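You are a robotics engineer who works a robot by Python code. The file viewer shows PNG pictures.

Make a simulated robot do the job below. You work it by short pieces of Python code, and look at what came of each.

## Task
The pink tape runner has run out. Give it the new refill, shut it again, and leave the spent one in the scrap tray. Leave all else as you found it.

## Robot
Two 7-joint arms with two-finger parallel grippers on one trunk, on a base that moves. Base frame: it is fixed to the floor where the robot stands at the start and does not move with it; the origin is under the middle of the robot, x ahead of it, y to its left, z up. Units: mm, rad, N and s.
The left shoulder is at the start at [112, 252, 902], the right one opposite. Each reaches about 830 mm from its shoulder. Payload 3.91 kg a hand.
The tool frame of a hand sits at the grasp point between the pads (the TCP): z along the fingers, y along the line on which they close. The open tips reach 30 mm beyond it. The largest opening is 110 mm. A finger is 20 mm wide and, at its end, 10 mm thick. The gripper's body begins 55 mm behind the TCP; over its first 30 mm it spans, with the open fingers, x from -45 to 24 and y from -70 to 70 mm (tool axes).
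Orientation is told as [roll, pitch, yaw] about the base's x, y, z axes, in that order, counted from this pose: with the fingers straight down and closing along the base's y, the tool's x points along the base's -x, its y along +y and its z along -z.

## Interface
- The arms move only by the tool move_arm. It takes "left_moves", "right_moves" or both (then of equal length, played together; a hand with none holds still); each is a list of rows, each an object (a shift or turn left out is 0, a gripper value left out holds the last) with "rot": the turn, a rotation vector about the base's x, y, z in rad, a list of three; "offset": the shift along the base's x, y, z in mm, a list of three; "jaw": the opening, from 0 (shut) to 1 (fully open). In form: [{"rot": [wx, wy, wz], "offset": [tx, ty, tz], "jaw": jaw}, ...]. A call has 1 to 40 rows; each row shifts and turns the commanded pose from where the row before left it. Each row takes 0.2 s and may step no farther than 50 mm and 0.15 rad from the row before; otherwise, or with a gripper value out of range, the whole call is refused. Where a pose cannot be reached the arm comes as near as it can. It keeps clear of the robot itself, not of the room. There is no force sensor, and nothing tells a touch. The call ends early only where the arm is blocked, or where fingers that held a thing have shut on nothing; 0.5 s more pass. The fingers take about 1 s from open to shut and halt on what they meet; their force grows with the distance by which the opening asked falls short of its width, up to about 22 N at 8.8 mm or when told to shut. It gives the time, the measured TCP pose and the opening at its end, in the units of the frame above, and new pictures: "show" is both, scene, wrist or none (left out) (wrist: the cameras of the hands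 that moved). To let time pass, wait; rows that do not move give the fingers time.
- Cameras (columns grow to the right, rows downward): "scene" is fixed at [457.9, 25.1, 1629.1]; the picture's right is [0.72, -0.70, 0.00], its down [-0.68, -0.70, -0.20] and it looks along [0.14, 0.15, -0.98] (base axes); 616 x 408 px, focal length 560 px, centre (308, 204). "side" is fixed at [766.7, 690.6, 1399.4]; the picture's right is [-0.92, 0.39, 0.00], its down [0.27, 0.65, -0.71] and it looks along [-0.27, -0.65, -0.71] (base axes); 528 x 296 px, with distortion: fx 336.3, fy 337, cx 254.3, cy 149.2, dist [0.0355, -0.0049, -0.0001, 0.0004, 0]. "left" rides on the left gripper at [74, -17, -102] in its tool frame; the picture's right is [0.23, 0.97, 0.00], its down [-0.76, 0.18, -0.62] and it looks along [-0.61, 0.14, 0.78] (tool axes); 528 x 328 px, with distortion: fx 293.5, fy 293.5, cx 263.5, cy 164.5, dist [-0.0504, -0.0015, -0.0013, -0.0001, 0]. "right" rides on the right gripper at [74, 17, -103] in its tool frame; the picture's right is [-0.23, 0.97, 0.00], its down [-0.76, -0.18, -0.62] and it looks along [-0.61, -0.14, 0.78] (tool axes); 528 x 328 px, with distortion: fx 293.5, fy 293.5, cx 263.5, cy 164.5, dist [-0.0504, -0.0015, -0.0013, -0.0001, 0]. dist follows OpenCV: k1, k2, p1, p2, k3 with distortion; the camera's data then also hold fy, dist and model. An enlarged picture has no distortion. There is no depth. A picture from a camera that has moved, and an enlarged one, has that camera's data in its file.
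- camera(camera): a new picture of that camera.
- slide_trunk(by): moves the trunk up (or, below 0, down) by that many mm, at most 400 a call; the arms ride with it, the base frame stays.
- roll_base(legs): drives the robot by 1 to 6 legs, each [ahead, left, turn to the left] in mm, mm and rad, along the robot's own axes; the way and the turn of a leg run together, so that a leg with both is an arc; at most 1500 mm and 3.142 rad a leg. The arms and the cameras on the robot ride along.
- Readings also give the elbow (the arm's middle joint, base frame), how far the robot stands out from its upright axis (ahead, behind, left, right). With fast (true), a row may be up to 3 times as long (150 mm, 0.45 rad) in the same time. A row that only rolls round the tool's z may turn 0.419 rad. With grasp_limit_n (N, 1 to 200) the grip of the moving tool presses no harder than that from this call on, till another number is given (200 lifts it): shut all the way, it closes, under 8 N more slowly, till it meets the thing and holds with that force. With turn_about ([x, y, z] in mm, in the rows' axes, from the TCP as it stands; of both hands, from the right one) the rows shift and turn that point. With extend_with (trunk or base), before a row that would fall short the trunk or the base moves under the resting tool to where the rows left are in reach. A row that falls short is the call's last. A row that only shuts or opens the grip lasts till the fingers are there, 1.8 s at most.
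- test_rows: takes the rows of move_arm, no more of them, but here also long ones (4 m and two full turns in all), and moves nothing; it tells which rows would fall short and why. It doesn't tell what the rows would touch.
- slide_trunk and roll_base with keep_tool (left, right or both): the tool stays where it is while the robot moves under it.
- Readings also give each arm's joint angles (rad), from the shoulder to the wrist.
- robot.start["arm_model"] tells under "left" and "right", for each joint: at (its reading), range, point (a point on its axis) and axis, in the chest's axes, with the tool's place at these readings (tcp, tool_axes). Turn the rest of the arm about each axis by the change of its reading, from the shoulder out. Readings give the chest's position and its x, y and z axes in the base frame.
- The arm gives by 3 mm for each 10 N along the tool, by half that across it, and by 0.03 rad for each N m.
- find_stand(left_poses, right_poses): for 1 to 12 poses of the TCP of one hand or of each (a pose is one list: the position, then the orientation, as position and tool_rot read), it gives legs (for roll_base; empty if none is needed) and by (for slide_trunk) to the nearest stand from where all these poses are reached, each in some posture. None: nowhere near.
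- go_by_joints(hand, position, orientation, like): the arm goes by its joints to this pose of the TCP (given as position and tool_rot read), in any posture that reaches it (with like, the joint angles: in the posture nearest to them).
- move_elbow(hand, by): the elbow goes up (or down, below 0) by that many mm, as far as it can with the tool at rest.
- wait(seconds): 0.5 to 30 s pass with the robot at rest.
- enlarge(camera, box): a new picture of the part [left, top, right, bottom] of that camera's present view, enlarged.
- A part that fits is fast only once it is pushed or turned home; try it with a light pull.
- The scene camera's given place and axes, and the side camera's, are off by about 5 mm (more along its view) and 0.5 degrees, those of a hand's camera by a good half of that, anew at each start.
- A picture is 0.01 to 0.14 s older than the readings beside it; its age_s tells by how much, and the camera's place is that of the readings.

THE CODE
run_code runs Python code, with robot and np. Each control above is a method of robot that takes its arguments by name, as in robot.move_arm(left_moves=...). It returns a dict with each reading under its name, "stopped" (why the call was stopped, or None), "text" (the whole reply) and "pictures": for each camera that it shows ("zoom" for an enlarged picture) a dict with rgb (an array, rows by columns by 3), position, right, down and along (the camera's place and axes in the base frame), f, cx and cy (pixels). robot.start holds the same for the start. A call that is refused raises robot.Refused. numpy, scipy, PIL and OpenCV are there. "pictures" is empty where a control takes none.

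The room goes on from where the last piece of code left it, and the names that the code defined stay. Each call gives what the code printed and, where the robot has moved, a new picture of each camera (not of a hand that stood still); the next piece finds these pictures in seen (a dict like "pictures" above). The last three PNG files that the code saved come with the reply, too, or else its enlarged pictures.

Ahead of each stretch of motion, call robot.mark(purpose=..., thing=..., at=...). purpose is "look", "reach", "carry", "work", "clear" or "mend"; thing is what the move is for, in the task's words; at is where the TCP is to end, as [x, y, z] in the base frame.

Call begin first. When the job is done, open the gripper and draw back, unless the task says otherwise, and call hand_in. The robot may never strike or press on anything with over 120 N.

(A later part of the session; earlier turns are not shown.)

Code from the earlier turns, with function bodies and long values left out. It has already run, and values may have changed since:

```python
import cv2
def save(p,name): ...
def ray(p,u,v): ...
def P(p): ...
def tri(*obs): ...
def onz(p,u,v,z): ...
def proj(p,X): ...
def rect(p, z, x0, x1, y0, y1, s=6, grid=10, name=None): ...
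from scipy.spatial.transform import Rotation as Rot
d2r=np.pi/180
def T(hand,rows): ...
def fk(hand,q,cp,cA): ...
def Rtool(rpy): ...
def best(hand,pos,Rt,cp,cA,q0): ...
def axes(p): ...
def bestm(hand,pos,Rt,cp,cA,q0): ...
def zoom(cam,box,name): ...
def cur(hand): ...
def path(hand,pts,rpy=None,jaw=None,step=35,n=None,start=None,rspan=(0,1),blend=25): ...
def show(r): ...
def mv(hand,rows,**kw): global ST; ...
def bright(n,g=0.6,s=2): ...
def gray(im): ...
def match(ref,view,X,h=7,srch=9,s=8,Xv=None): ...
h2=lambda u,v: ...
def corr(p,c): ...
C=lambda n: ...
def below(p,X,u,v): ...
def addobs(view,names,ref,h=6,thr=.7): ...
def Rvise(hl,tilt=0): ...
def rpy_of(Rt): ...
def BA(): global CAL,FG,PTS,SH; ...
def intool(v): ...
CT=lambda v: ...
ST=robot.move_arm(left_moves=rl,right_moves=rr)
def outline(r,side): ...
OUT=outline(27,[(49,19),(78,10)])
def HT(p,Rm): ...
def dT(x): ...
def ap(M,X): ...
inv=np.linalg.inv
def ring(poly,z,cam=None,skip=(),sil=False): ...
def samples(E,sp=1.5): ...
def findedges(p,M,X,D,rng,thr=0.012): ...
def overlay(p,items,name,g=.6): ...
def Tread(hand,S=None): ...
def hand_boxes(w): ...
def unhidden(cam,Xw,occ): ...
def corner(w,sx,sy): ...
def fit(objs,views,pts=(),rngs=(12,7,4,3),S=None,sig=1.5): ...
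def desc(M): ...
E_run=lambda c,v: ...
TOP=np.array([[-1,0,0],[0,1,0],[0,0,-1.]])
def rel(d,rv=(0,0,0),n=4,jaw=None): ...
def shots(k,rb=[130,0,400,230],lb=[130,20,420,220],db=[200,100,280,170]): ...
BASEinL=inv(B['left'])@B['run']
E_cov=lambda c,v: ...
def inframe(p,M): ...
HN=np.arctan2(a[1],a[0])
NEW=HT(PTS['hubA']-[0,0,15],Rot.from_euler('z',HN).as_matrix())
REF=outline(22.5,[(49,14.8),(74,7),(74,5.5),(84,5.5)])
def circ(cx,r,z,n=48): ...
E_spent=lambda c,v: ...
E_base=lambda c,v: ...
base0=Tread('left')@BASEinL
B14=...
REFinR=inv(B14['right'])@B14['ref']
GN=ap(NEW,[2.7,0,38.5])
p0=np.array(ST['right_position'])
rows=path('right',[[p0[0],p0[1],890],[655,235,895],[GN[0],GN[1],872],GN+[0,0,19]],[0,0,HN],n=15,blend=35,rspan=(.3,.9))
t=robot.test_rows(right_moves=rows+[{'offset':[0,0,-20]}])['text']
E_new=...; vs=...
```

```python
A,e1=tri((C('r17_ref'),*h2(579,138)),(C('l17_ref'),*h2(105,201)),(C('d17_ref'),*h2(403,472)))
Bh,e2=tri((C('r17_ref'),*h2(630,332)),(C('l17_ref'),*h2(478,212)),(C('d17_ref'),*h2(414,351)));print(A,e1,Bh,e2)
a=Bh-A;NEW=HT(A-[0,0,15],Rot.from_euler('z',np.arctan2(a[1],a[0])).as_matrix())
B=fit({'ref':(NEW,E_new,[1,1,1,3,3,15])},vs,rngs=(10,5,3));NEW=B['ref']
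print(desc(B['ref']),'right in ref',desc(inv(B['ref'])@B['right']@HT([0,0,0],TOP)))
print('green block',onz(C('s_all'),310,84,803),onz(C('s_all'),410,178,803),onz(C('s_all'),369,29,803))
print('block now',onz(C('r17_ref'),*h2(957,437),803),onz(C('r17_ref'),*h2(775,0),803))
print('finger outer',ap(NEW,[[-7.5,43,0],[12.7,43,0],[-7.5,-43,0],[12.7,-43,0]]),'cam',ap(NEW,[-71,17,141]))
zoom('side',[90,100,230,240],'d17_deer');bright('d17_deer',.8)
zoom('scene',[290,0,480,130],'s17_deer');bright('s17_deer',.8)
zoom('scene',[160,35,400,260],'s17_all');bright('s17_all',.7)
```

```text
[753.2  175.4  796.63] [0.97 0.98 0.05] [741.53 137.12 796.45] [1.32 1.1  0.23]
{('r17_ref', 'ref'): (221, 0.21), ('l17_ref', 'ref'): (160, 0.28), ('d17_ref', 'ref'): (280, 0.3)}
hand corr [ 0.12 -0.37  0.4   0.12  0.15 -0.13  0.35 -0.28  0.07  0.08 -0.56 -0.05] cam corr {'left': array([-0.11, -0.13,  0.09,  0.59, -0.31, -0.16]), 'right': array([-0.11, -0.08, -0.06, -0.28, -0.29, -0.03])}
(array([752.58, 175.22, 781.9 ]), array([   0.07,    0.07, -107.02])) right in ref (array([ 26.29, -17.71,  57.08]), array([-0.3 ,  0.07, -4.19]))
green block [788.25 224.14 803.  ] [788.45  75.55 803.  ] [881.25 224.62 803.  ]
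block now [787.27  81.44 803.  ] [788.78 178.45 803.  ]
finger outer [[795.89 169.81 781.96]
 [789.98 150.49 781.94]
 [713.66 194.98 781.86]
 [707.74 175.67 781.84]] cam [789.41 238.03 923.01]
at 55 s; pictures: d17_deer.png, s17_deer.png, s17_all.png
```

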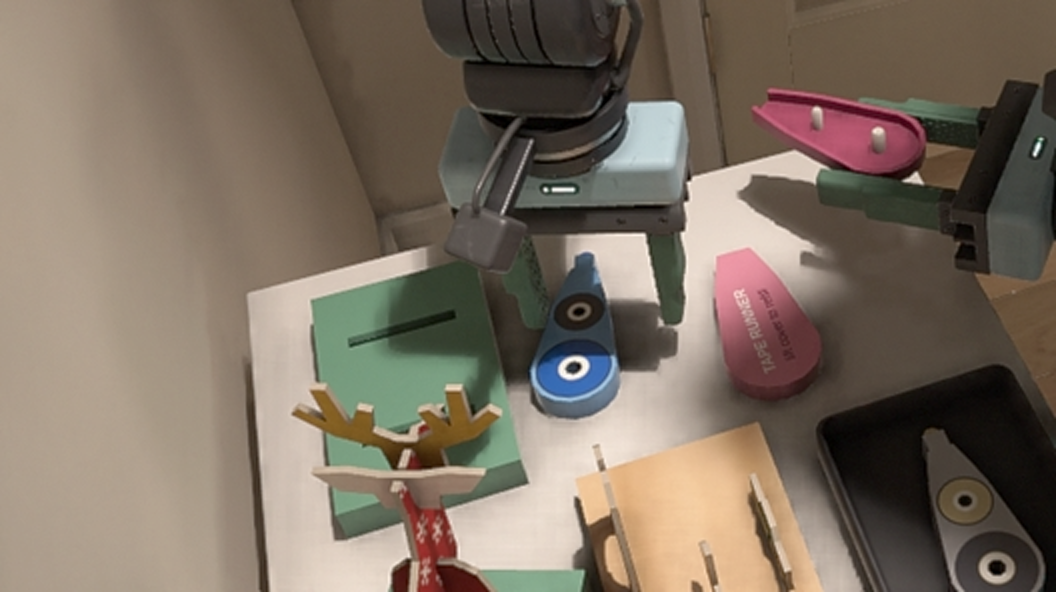

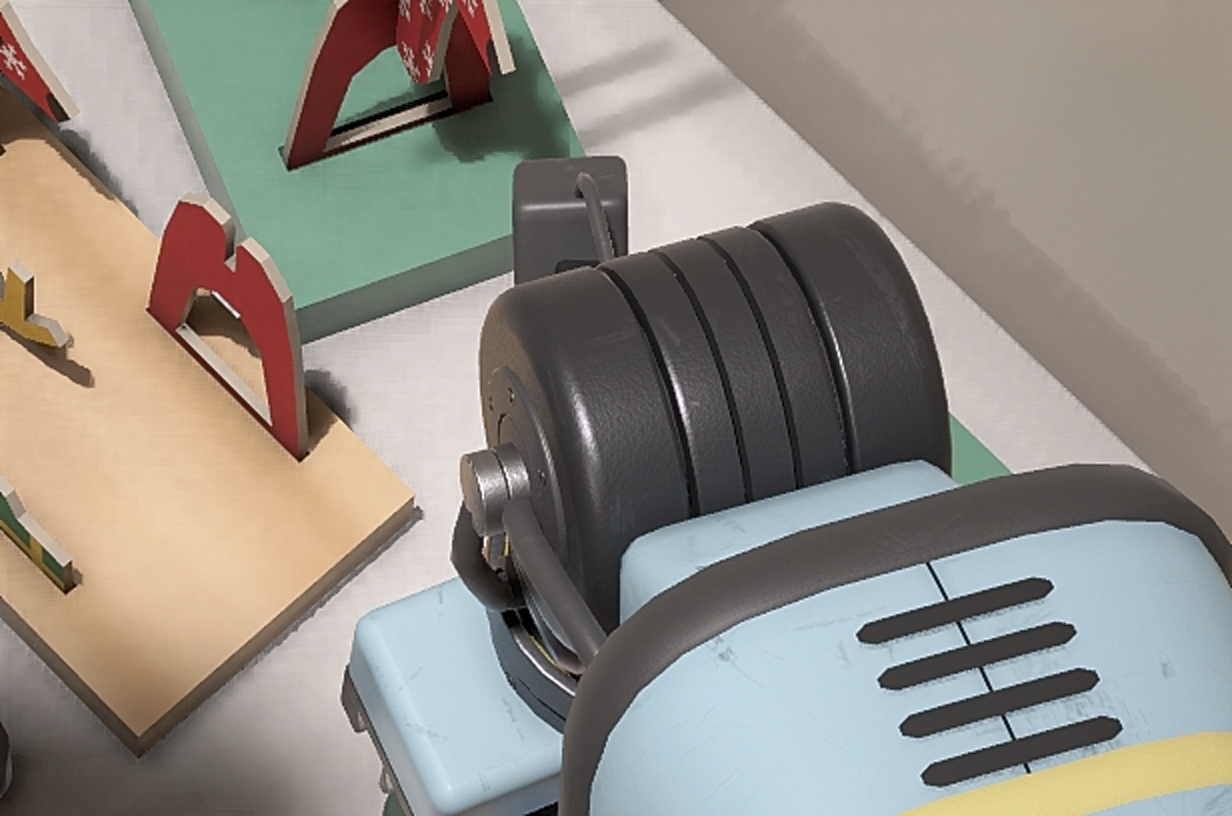

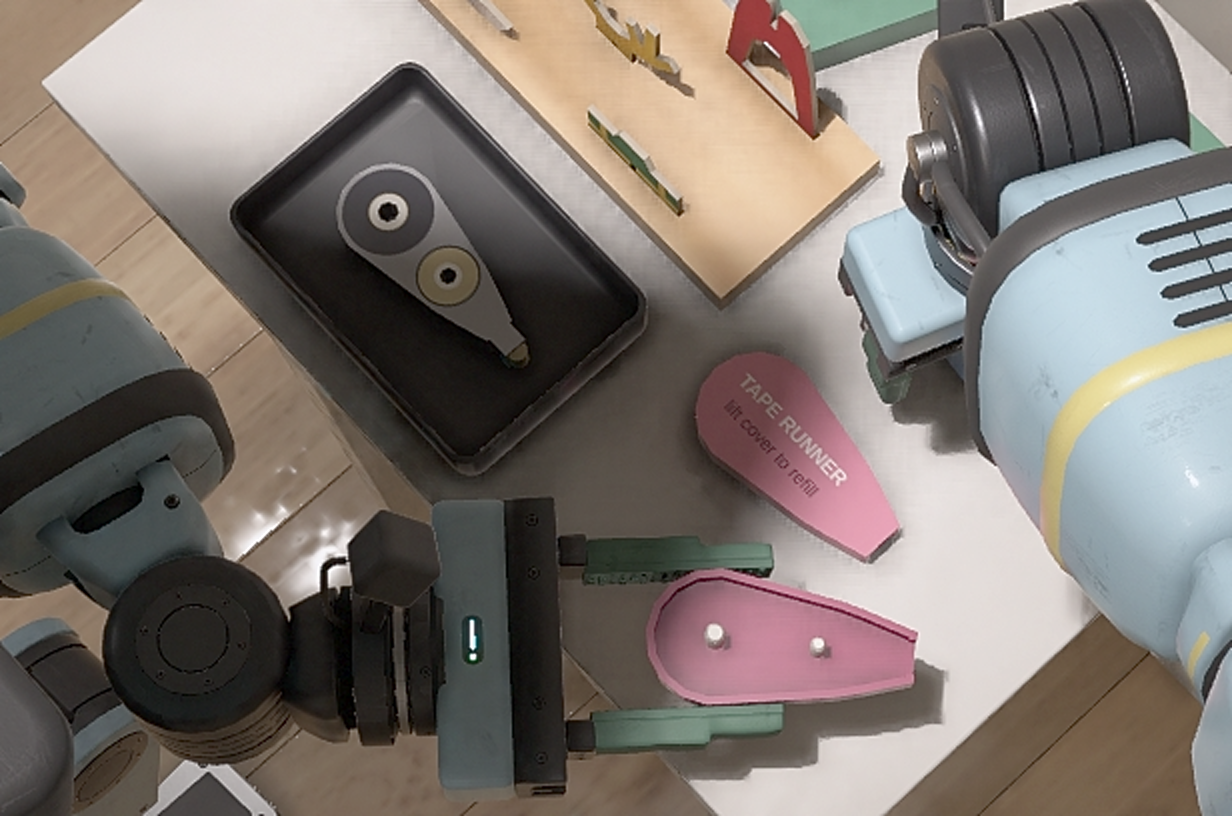

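```python
print(tri((C('s_all'),310,84),(C('d17_deer'),*h2(521,457))))
X=tri((C('r17_ref'),*h2(957,437)),(C('d_deer'),217,21));print(X)
print('bottom',onz(C('d17_deer'),*h2(527,482),781.3),onz(C('l17_ref'),*h2(762,128),781.3),onz(C('r17_ref'),*h2(758,0),781.3),onz(C('r17_ref'),*h2(922,395),781.3),onz(C('s_ref'),561,186,781.3),onz(C('s_ref'),370,0,781.3))
HN=np.radians(desc(NEW)[1][2])
off=np.array(ST['right_position'])-B['right'][:3,3]
G1=ap(NEW,[21,0,54.5])+off;print(G1,ap(NEW,[[11,35.3,0],[31,35.3,0]]))
rows=path('right',[G1],[0,0,HN],jaw=49/110,n=5)
print(robot.test_rows(right_moves=rows+[{'offset':[0,0,-17]}])['text'])
```

```text
(array([790.34, 224.84, 799.48]), array([0.66, 0.66]))
(array([787.09,  86.88, 810.18]), array([1.25, 1.25]))
bottom [792.04 226.96 781.3 ] [787.91  76.88 781.3 ] [789.25 174.14 781.3 ] [786.78  77.34 781.3 ] [787.84  77.12 781.3 ] [789.31 171.39 781.3 ]
[746.48 154.68 836.45] [[783.11 154.37 781.93]
 [777.26 135.25 781.91]]
every row is in reach
at 55 s; pictures: scene, side
```

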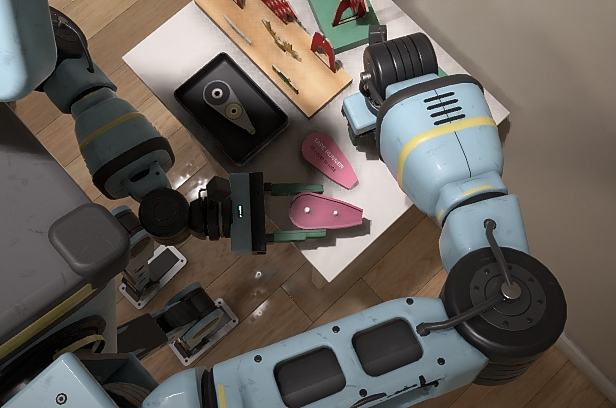

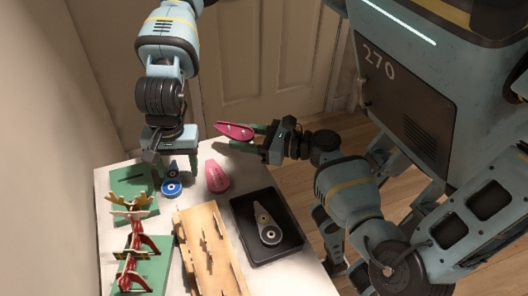

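```python
robot.mark(purpose='reach',thing='new refill',at=[746.5,154.7,820])
mv('right',rows)
def refshots(k):
    zoom('right',[130,0,400,230],f'r{k}_ref');zoom('left',[45,35,200,130],f'l{k}_ref');zoom('side',[140,140,210,205],f'd{k}_ref')
    vs=[f'r{k}_ref',f'l{k}_ref',f'd{k}_ref']
    for v in vs:bright(v)
    return vs
vs=refshots(18)
B=fit({'ref':(NEW,E_new,[1,1,1,3,3,15])},vs,rngs=(10,5,3))
print(desc(B['ref']),'right in ref',desc(inv(B['ref'])@B['right']@HT([0,0,0],TOP)))
```

```text
stopped None; time_s 56.7; left_position [554.5, 136.2, 846.4]; left_tool_rot [0.0, 1.485, 2.43]; left_width 53.0; right_position [746.3, 156.5, 836.3]; right_tool_rot [0.003, 0.001, -1.876]; right_width 48.8; chest position [254.8, 313.3, 1183.9]; 
{('r18_ref', 'ref'): (266, 0.21), ('l18_ref', 'ref'): (199, 0.44), ('d18_ref', 'ref'): (291, 0.29)}
hand corr [ 0.14 -0.56  0.35  0.15 -0.11  0.42 -0.2  -0.31  0.05  0.15 -0.85 -0.27] cam corr {'left': array([-0.17, -0.14,  0.06,  0.35, -0.92,  0.21]), 'right': array([-0.08,  0.06,  0.11, -1.06, -0.06, -0.2 ])}
(array([752.41, 175.62, 782.23]), array([   0.14,    0.07, -107.14])) right in ref (array([20.21, -0.38, 54.04]), array([ 0.03, -0.06, -0.33]))
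at 57 s; pictures: scene, right, side, r18_ref.png, l18_ref.png, d18_ref.png
```

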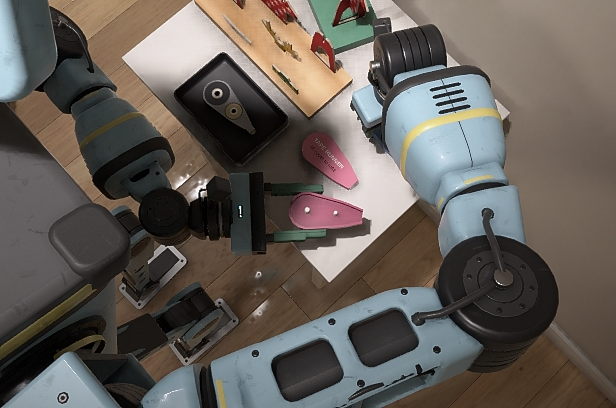

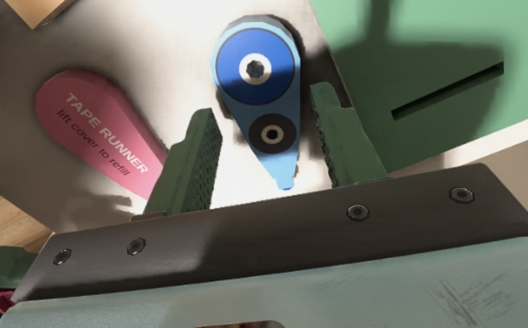

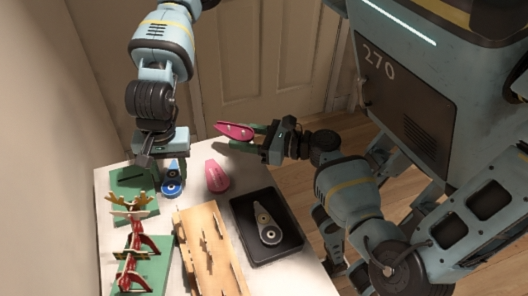

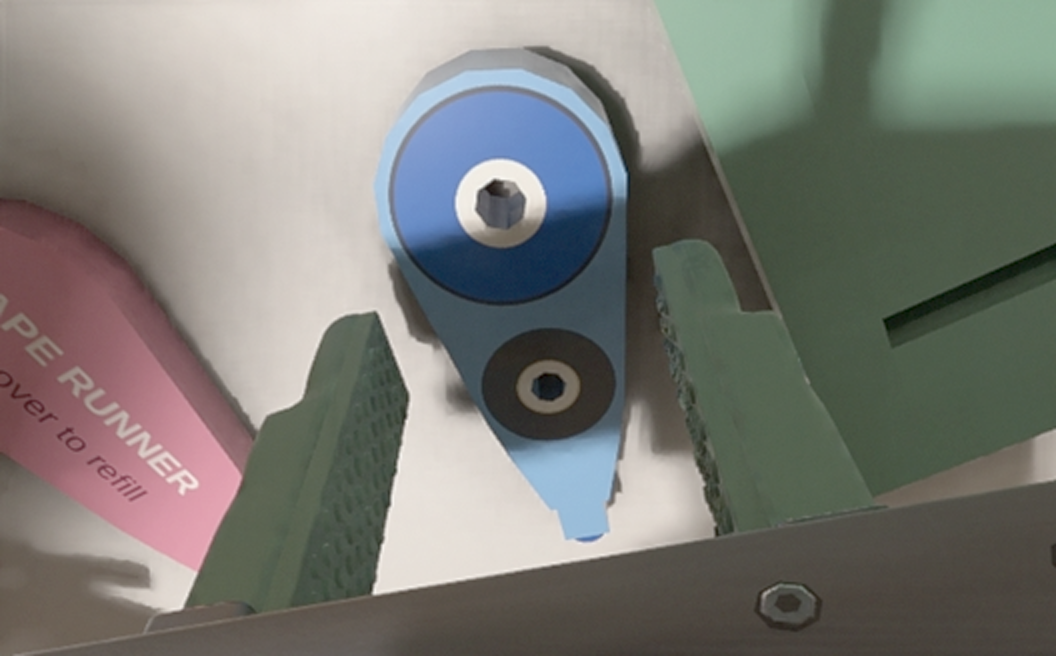

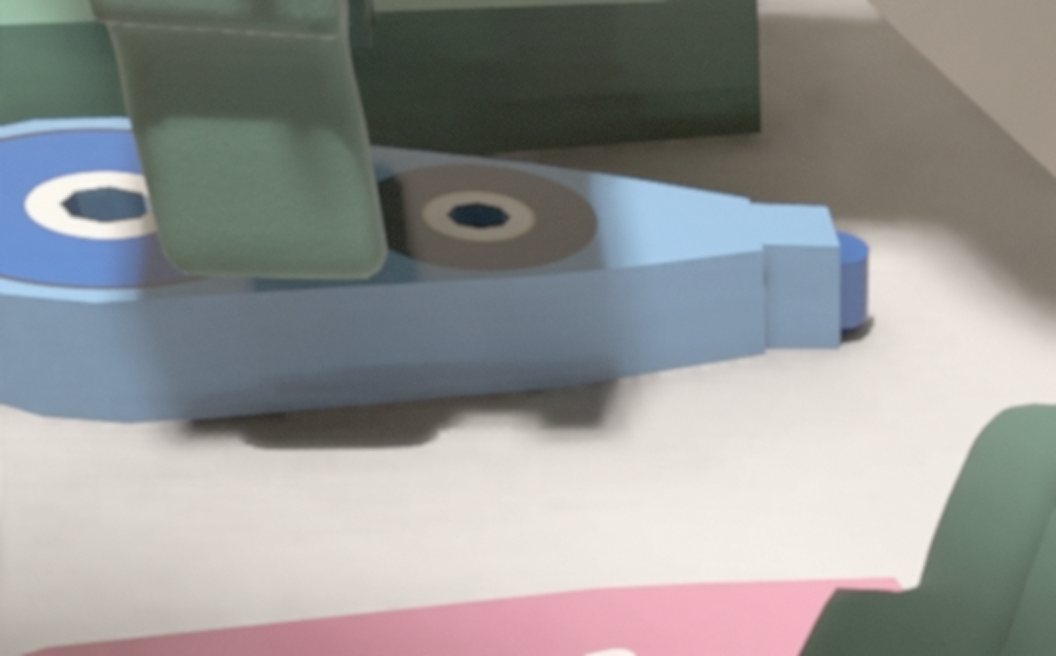

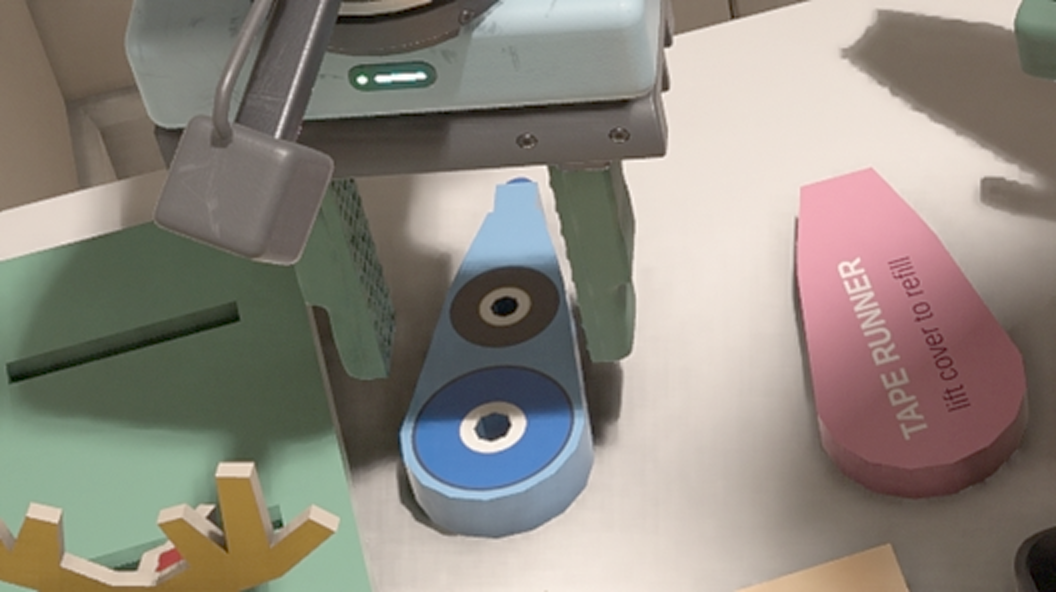

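```python
d=ap(B['ref'],[20.2,-0.1,38.2])-B['right'][:3,3];print(d)
mv('right',rel(d,[0,0,0.3*d2r],n=4)+[{},{'jaw':0}],grasp_limit_n=15)
vs=refshots(19)
B=fit({'ref':(B['ref'],E_new,[1,1,1,5,5,25])},vs,rngs=(10,5,3))
print(desc(B['ref']),'right in ref',desc(inv(B['ref'])@B['right']@HT([0,0,0],TOP)))
```

```text
[  0.31  -0.07 -15.84]
stopped None; time_s 58.3; left_position [554.5, 136.2, 846.4]; left_tool_rot [0.0, 1.486, 2.43]; left_width 53.0; right_position [747.5, 155.8, 821.1]; right_tool_rot [0.003, 0.001, -1.865]; right_width 41.2; chest position [254.8, 313.3, 1183.9]; 
{('r19_ref', 'ref'): (234, 0.22), ('l19_ref', 'ref'): (180, 0.3), ('d19_ref', 'ref'): (204, 0.23)}
hand corr [ 0.03 -0.46  0.3   0.17 -0.05  0.27  0.19 -0.46 -0.14  0.18 -0.62 -0.15] cam corr {'left': array([-0.15, -0.1 ,  0.08,  0.29, -0.76,  0.1 ]), 'right': array([-0.16,  0.01, -0.08, -0.67, -0.45, -0.17])}
(array([752.91, 175.23, 782.21]), array([   0.23,    0.12, -107.48])) right in ref (array([19.9 ,  0.37, 39.07]), array([-0.07, -0.1 ,  0.63]))
at 58 s; pictures: scene, right, side, r19_ref.png, l19_ref.png, d19_ref.png
```

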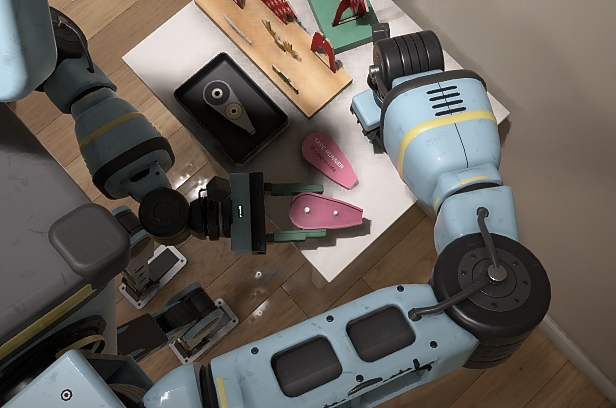

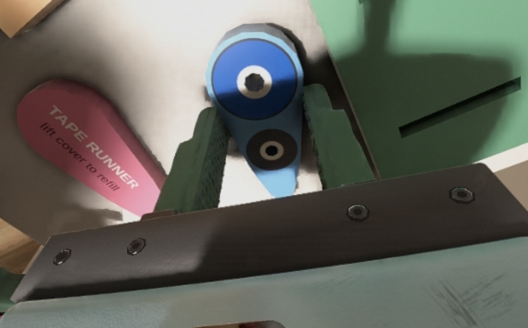

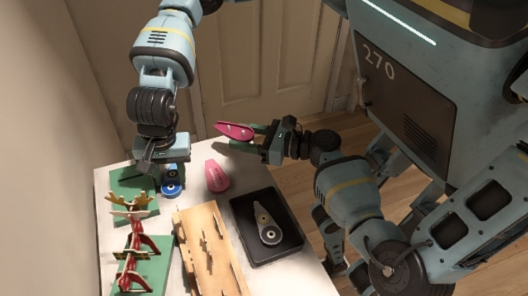

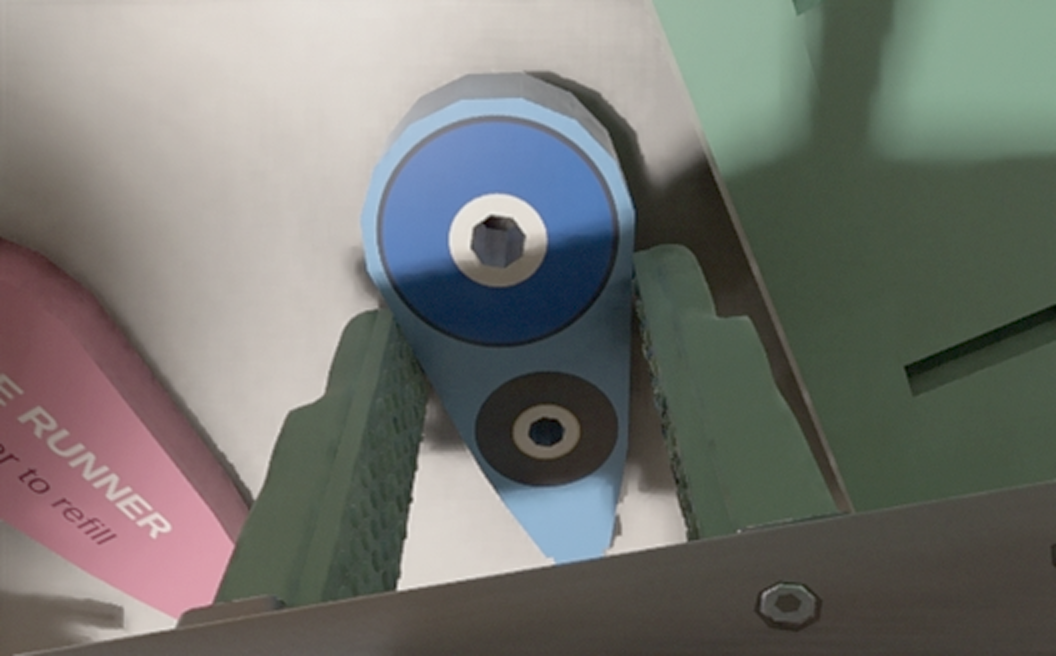

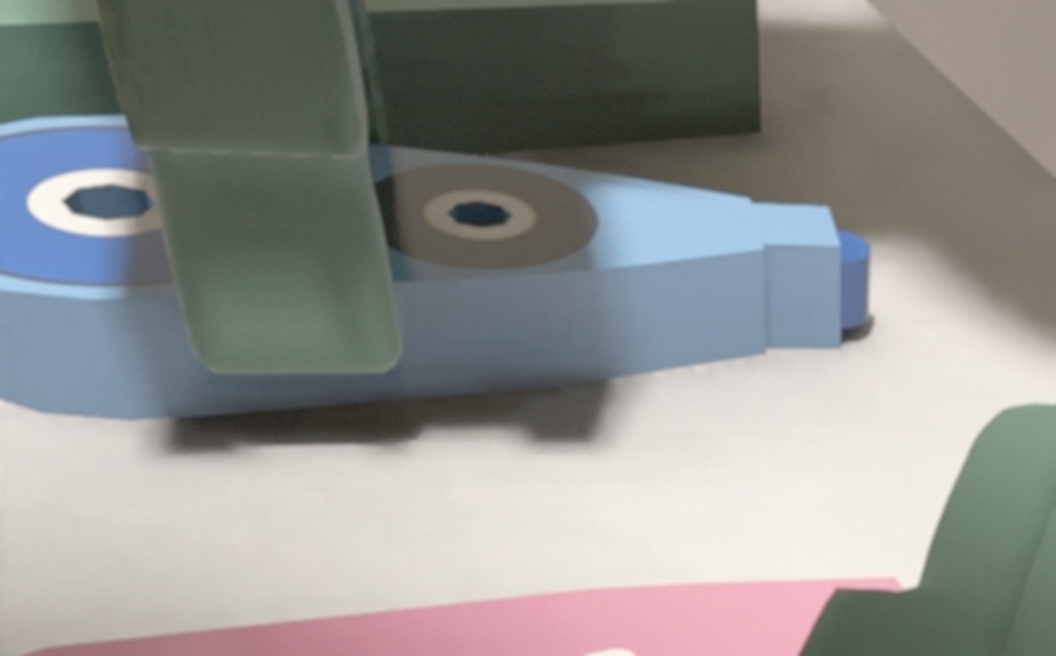

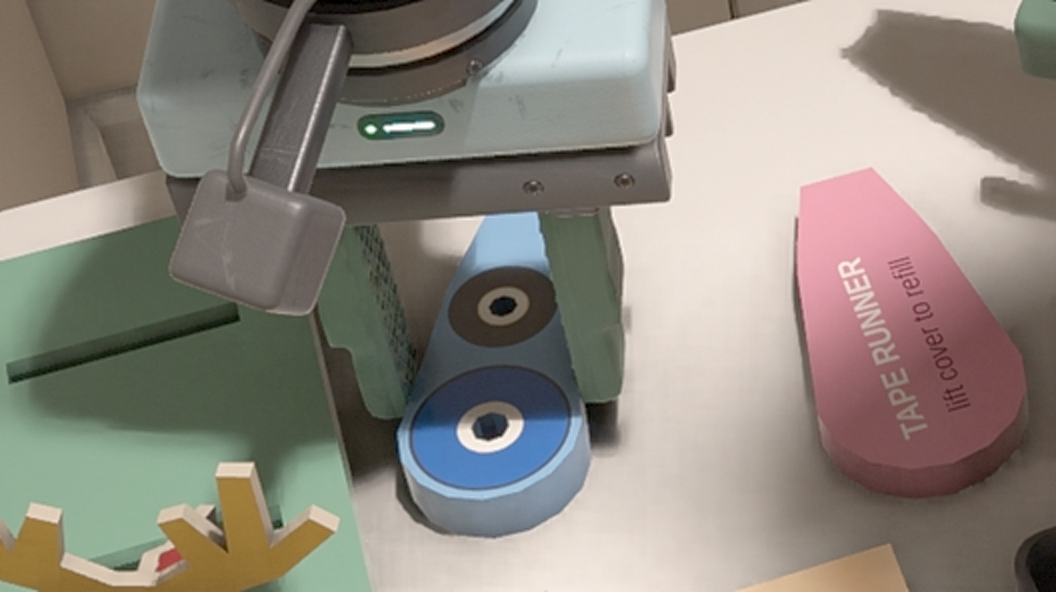

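```python
NEWinR=inv(B['right'])@B['ref']
BASE=B14['base'];Tg=BASE@dT([0,0,24,0,0,0])@inv(NEWinR);print(desc(Tg@HT([0,0,0],TOP)))
robot.mark(purpose='carry',thing='new refill',at=[float(v) for v in Tg[:3,3]-[0,0,20]])
p0=np.array(ST['right_position']);g=Tg[:3,3]
rows=path('right',[p0+[0,0,45],[665,135,927],g+[0,0,16],g],rpy_of(Tg[:3,:3]),n=15,blend=30,rspan=(.15,.92))
t=robot.test_rows(right_moves=rows+[{'offset':[0,0,-21]}])['text'];print(t)
INN=outline(24,[(49,16),(78,7)])
E_base=lambda c,v:ring(OUT,10,skip=(10,))+ring(OUT,0,c)
from matplotlib.path import Path
def hid(name,poly,z0,z1,grow=1.0):
    Pp=Path(poly)
    def f(B,cw,Xw):
        o=ap(inv(B[name]),cw);X=ap(inv(B[name]),Xw);ok=np.ones(len(X),bool)
        for z in np.linspace(z0,z1,6):
            t=(z-o[2])/(X[:,2]-o[2]);Q=o+t[:,None]*(X-o)
            ok&=~(Pp.contains_points(Q[:,:2],radius=2*grow)&(t<1))
        return ok
    return f
def fitins(vs,z=None):
    B=fit({'base':(Tread('left')@BASEinL,E_base,[.7,.7,.7,8,8,8],hid('ref',REF,0,15)),'ref':(Tread('right')@NEWinR,lambda c,v:E_spent(c,v)+(ring(REF,0,c) if z is None else []),[1,1,1,15,15,15])},vs,rngs=(8,5,3))
    print('base',desc(B['base']),'ref in base',desc(inv(B['base'])@B['ref']),'\nref slip',desc(inv(NEWinR)@inv(B['right'])@B['ref']),'base slip',desc(inv(BASEinL)@inv(B['left'])@B['base']));return B
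if t.startswith('every'):
    mv('right',rows);vs=shots(20,lb=[130,0,420,220]);B=fitins(vs)
```

```text
(array([571.98, 117.83, 911.49]), array([  0.04,  -0.24, -49.4 ]))
every row is in reach
Traceback (most recent call last):
  File "code48", line 9, in <module>
    from matplotlib.path import Path
ModuleNotFoundError: No module named 'matplotlib'
at 58 s; pictures: scene, side
```

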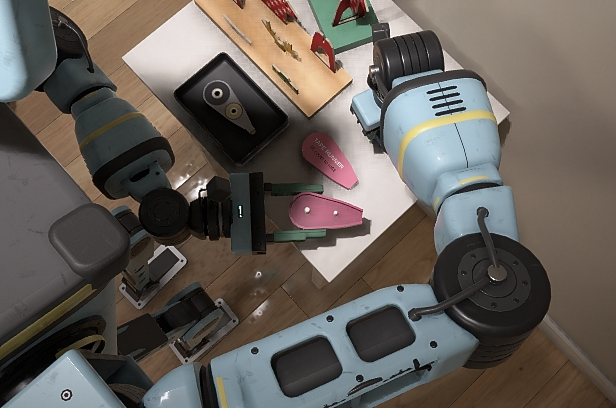

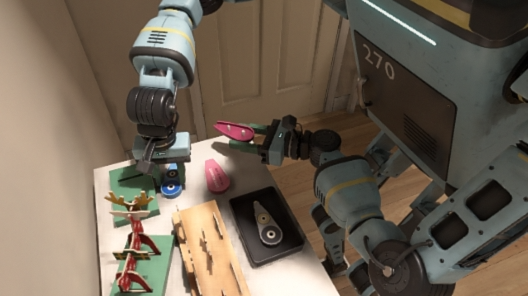

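```python
def hid(name,poly,z0,z1,grow=1.0):
    Pp=poly.astype(np.float32).reshape(-1,1,2)
    def f(B,cw,Xw):
        o=ap(inv(B[name]),cw);X=ap(inv(B[name]),Xw);ok=np.ones(len(X),bool)
        for z in np.linspace(z0,z1,6):
            t=(z-o[2])/(X[:,2]-o[2]);Q=o+t[:,None]*(X-o)
            ok&=~(np.array([cv2.pointPolygonTest(Pp,(float(q[0]),float(q[1])),True)>-grow for q in Q])&(t<1))
        return ok
    return f
def fitins(vs,z=None):
    B=fit({'base':(Tread('left')@BASEinL,E_base,[.7,.7,.7,8,8,8],hid('ref',REF,0 if z is None else z,15)),'ref':(Tread('right')@NEWinR,lambda c,v:E_spent(c,v)+(ring(REF,0,c) if z is None else []),[1,1,1,15,15,15])},vs,rngs=(8,5,3))
    print('base',desc(B['base']),'ref in base',desc(inv(B['base'])@B['ref']),'\nref slip',desc(inv(NEWinR)@inv(B['right'])@B['ref']),'base slip',desc(inv(BASEinL)@inv(B['left'])@B['base']));return B
mv('right',rows);vs=shots(20,lb=[130,0,420,220]);B=fitins(vs)
```

```text
stopped None; time_s 61.6; left_position [554.6, 136.1, 846.5]; left_tool_rot [-0.002, 1.487, 2.426]; left_width 53.0; right_position [572.4, 119.0, 910.7]; right_tool_rot [0.0, -0.005, -0.865]; right_width 41.2; chest position [257.7, 314.1, 1180.5]; 
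{('r20_run', 'base'): (73, 0.22), ('r20_run', 'ref'): (237, 0.24), ('l20_run', 'base'): (105, 0.39), ('l20_run', 'ref'): (276, 0.38), ('d20_run', 'base'): (146, 0.18), ('d20_run', 'ref'): (201, 0.44)}
hand corr [ 0.35 -0.23 -0.29  0.17 -0.48 -0.42 -0.29  0.01  0.33 -0.15 -1.07  0.31] cam corr {'left': array([-0.05, -0.04, -0.24, -0.29, -0.1 , -0.5 ]), 'right': array([ 0.03,  0.  ,  0.22, -1.04,  0.19,  0.49])}
base (array([559.07, 132.89, 849.02]), array([ -0.03,  -0.18, -50.16])) ref in base (array([ 0.14,  1.25, 21.9 ]), array([ 0.15, -0.01, -0.11])) 
ref slip (array([ 0.31,  0.21, -0.31]), array([ 0.04,  0.06, -0.06])) base slip (array([-0.04, -0.08, -0.05]), array([ 0.05, -0.19,  0.02]))
at 62 s; pictures: scene, right, side, r20_run.png, l20_run.png, d20_run.png
```

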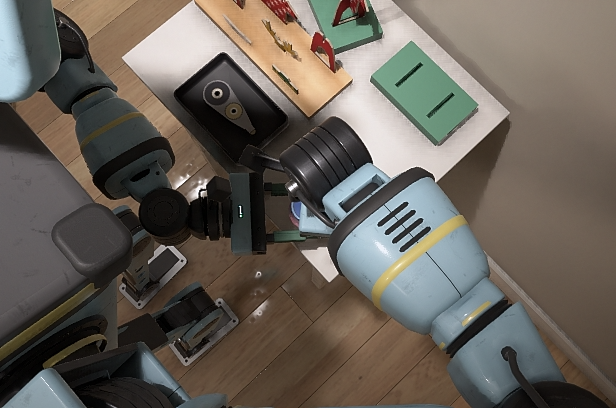

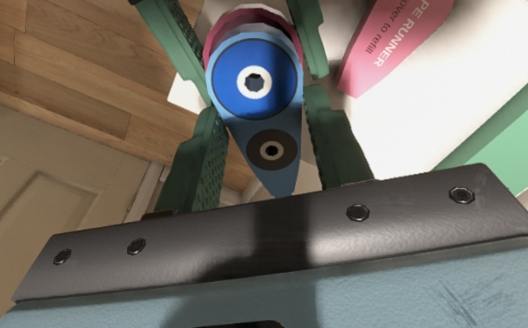

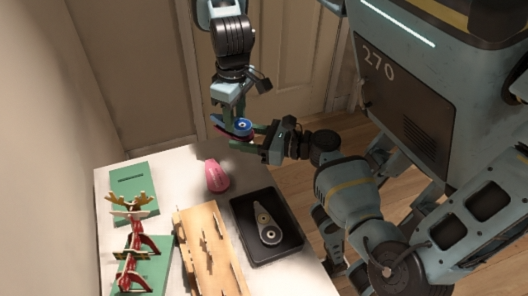

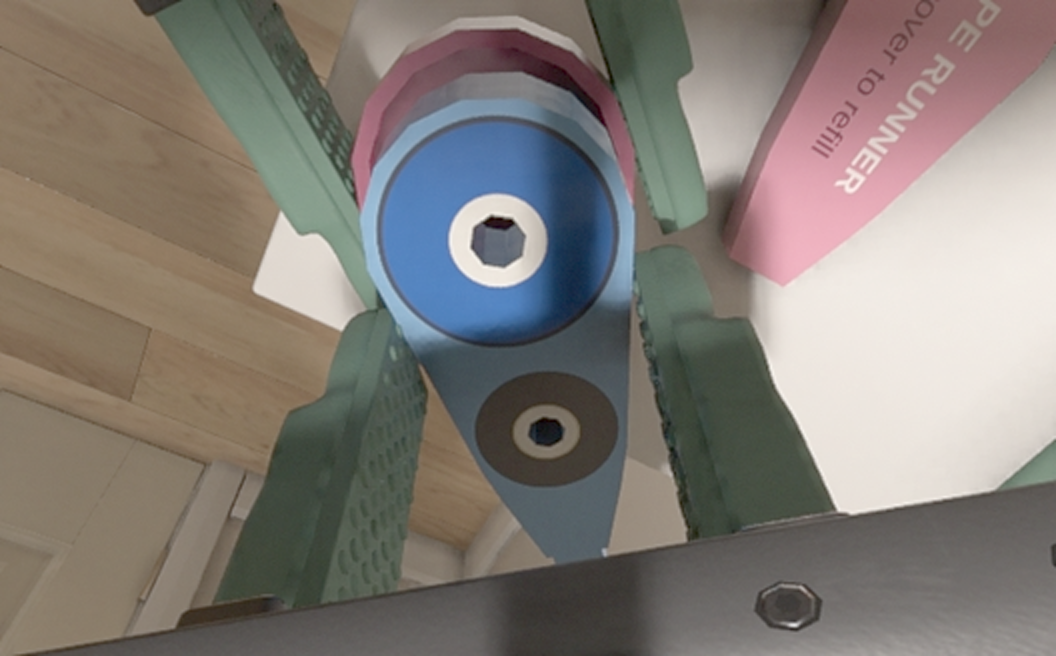

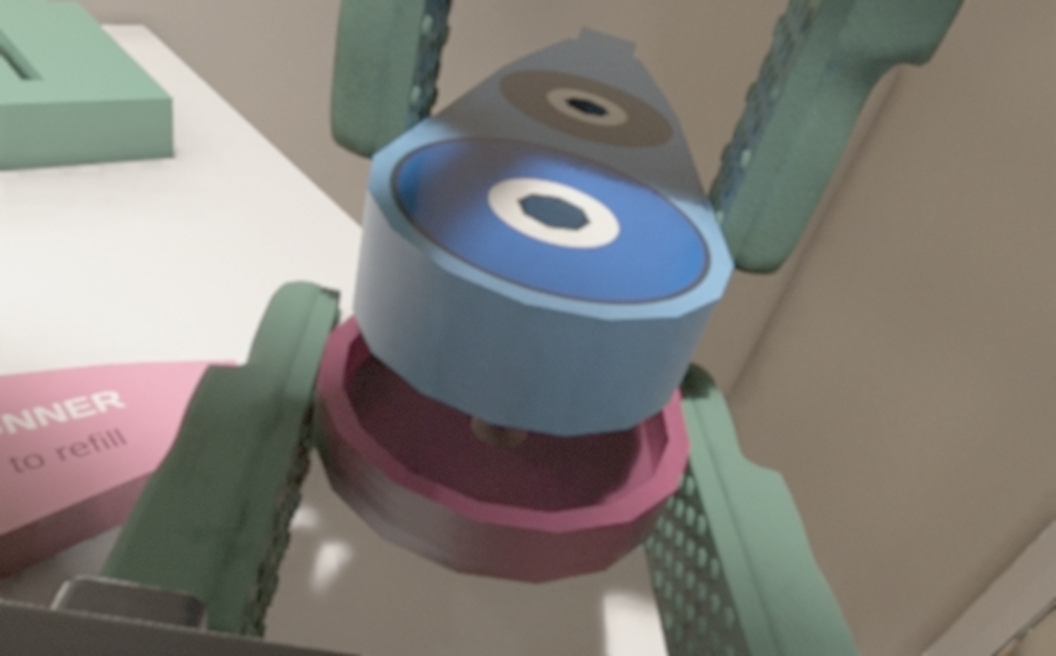

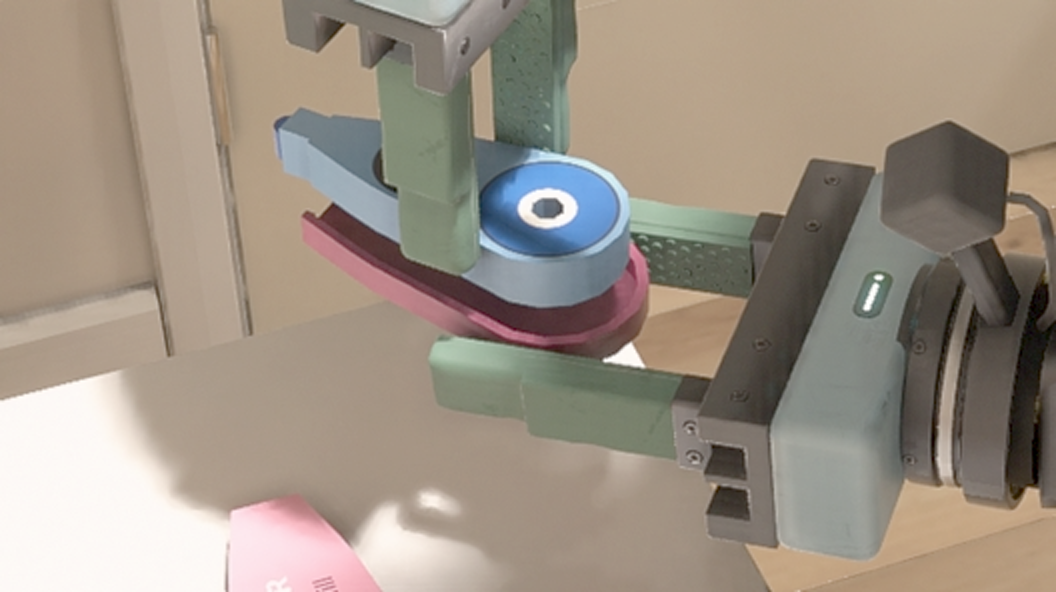

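```python
NEWinR=inv(B['right'])@B['ref']
Rb=B['base'][:3,:3];e=(inv(B['base'])@B['ref'])[:3,3]
d1=Rb@[-e[0]-0.1,-e[1]+0.05,-2];d2=Rb@[0,0,-7.5]
mv('right',rel(d1,n=1)+rel(d2,n=3));vs=shots(21,lb=[130,0,420,220]);B=fitins(vs)
```

```text
stopped None; time_s 62.8; left_position [554.6, 135.9, 846.5]; left_tool_rot [-0.001, 1.487, 2.426]; left_width 53.0; right_position [571.2, 117.6, 901.0]; right_tool_rot [0.001, -0.005, -0.865]; right_width 41.2; chest position [257.7, 314.2, 1180.5]; 
{('r21_run', 'base'): (87, 0.15), ('r21_run', 'ref'): (236, 0.25), ('l21_run', 'base'): (103, 0.39), ('l21_run', 'ref'): (275, 0.37), ('d21_run', 'base'): (119, 0.16), ('d21_run', 'ref'): (201, 0.41)}
hand corr [ 0.34 -0.21 -0.25  0.78 -0.05 -0.26 -0.31  0.05  0.38 -0.07 -0.92  0.7 ] cam corr {'left': array([-0.04, -0.05, -0.22,  0.28, -0.57, -0.68]), 'right': array([ 0.04, -0.  ,  0.24, -0.89, -0.09,  0.72])}
base (array([559.07, 132.58, 848.91]), array([ -0.15,   0.04, -50.35])) ref in base (array([-0.02, -0.27, 12.39]), array([0.36, 0.27, 0.13])) 
ref slip (array([-0.17,  0.04,  0.14]), array([0.04, 0.48, 0.06])) base slip (array([ 0.01, -0.12, -0.15]), array([-0.08,  0.05, -0.15]))
at 63 s; pictures: scene, right, side, r21_run.png, l21_run.png, d21_run.png
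```

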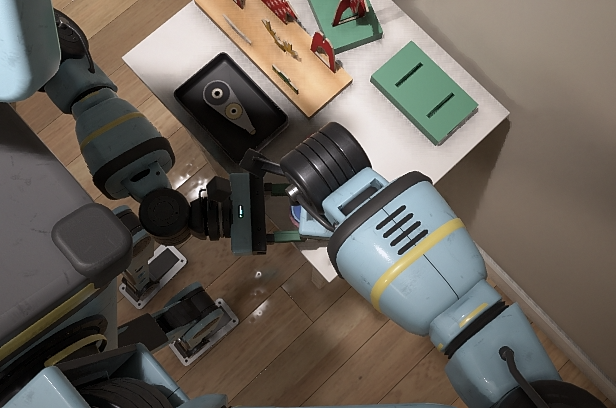

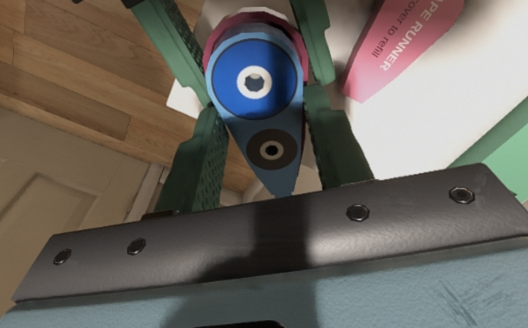

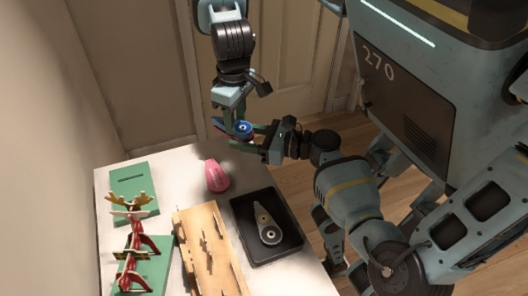

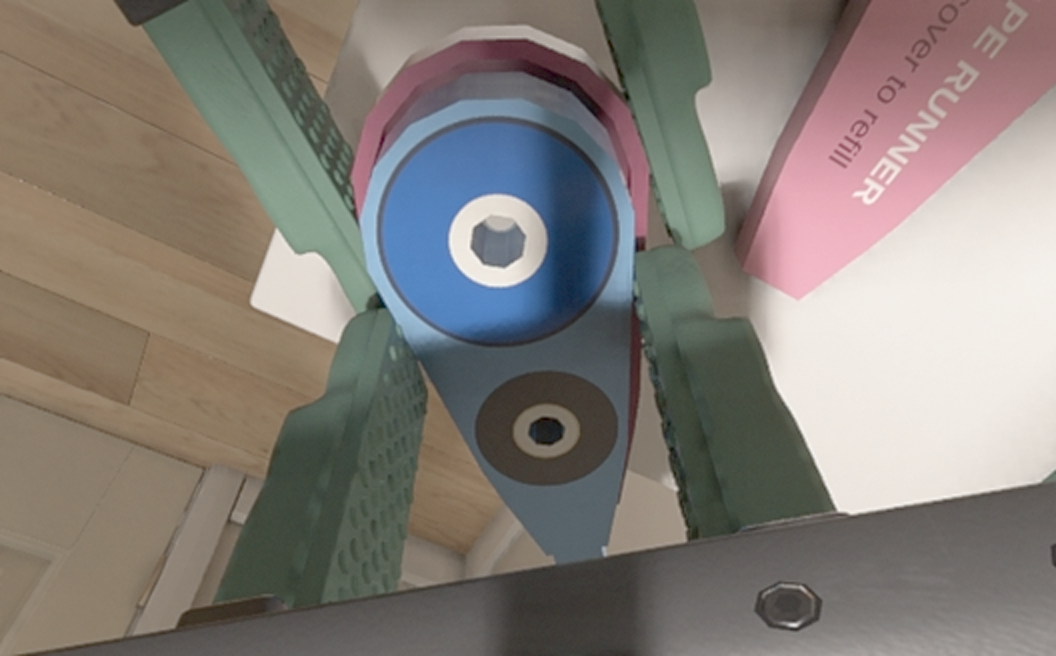

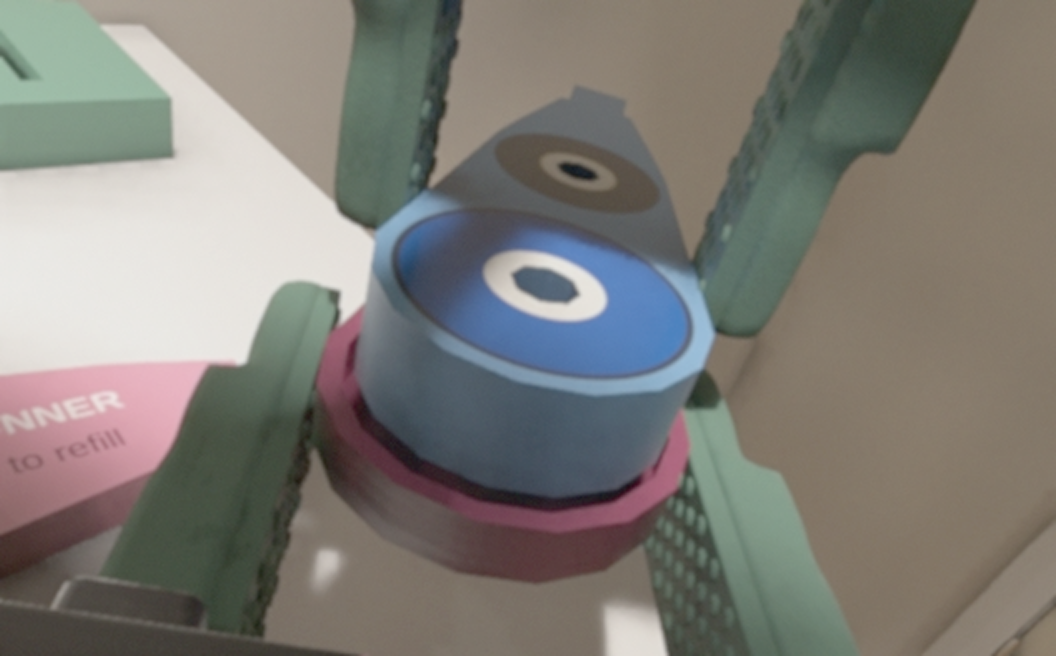

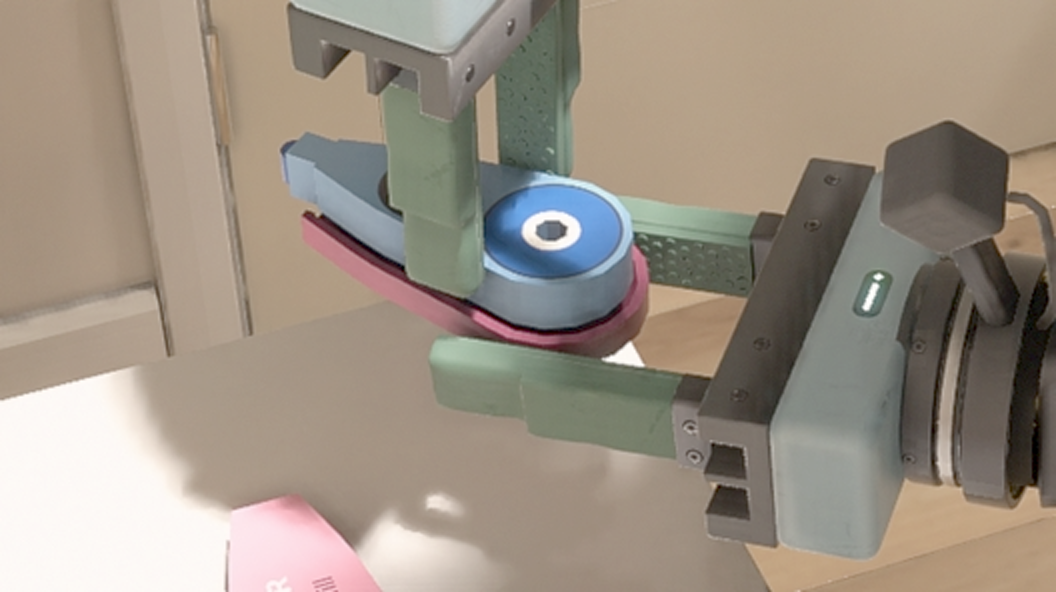

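```python
mv('right',rel(B['base'][:3,:3]@[0,0.2,-9.0],n=4));vs=shots(22);B=fitins(vs,z=7)
```

```text
stopped None; time_s 63.9; left_position [554.5, 136.2, 846.3]; left_tool_rot [-0.001, 1.487, 2.428]; left_width 53.0; right_position [570.5, 116.6, 892.4]; right_tool_rot [0.0, -0.005, -0.865]; right_width 41.2; chest position [257.7, 314.2, 1180.5]; 
{('r22_run', 'base'): (102, 0.18), ('r22_run', 'ref'): (215, 0.22), ('l22_run', 'base'): (103, 0.31), ('l22_run', 'ref'): (245, 0.34), ('d22_run', 'base'): (108, 0.19), ('d22_run', 'ref'): (140, 0.19)}
hand corr [ 0.34  0.14 -0.28  0.34  0.08 -0.13  0.07  0.49  0.13 -0.2  -0.75  0.52] cam corr {'left': array([ 0.07, -0.02, -0.21,  0.22,  0.05, -0.3 ]), 'right': array([ 0.15, -0.07, -0.01, -0.44,  0.44,  0.66])}
base (array([558.89, 132.21, 848.24]), array([ -0.13,   0.03, -50.25])) ref in base (array([-0.36, -0.53,  4.69]), array([-0.01,  0.16,  0.02])) 
ref slip (array([-0.27,  0.17,  0.12]), array([-0.26,  0.36,  0.05])) base slip (array([ 0.45, -0.27, -0.62]), array([-0.07,  0.05, -0.13]))
at 64 s; pictures: scene, right, side, r22_run.png, l22_run.png, d22_run.png
```

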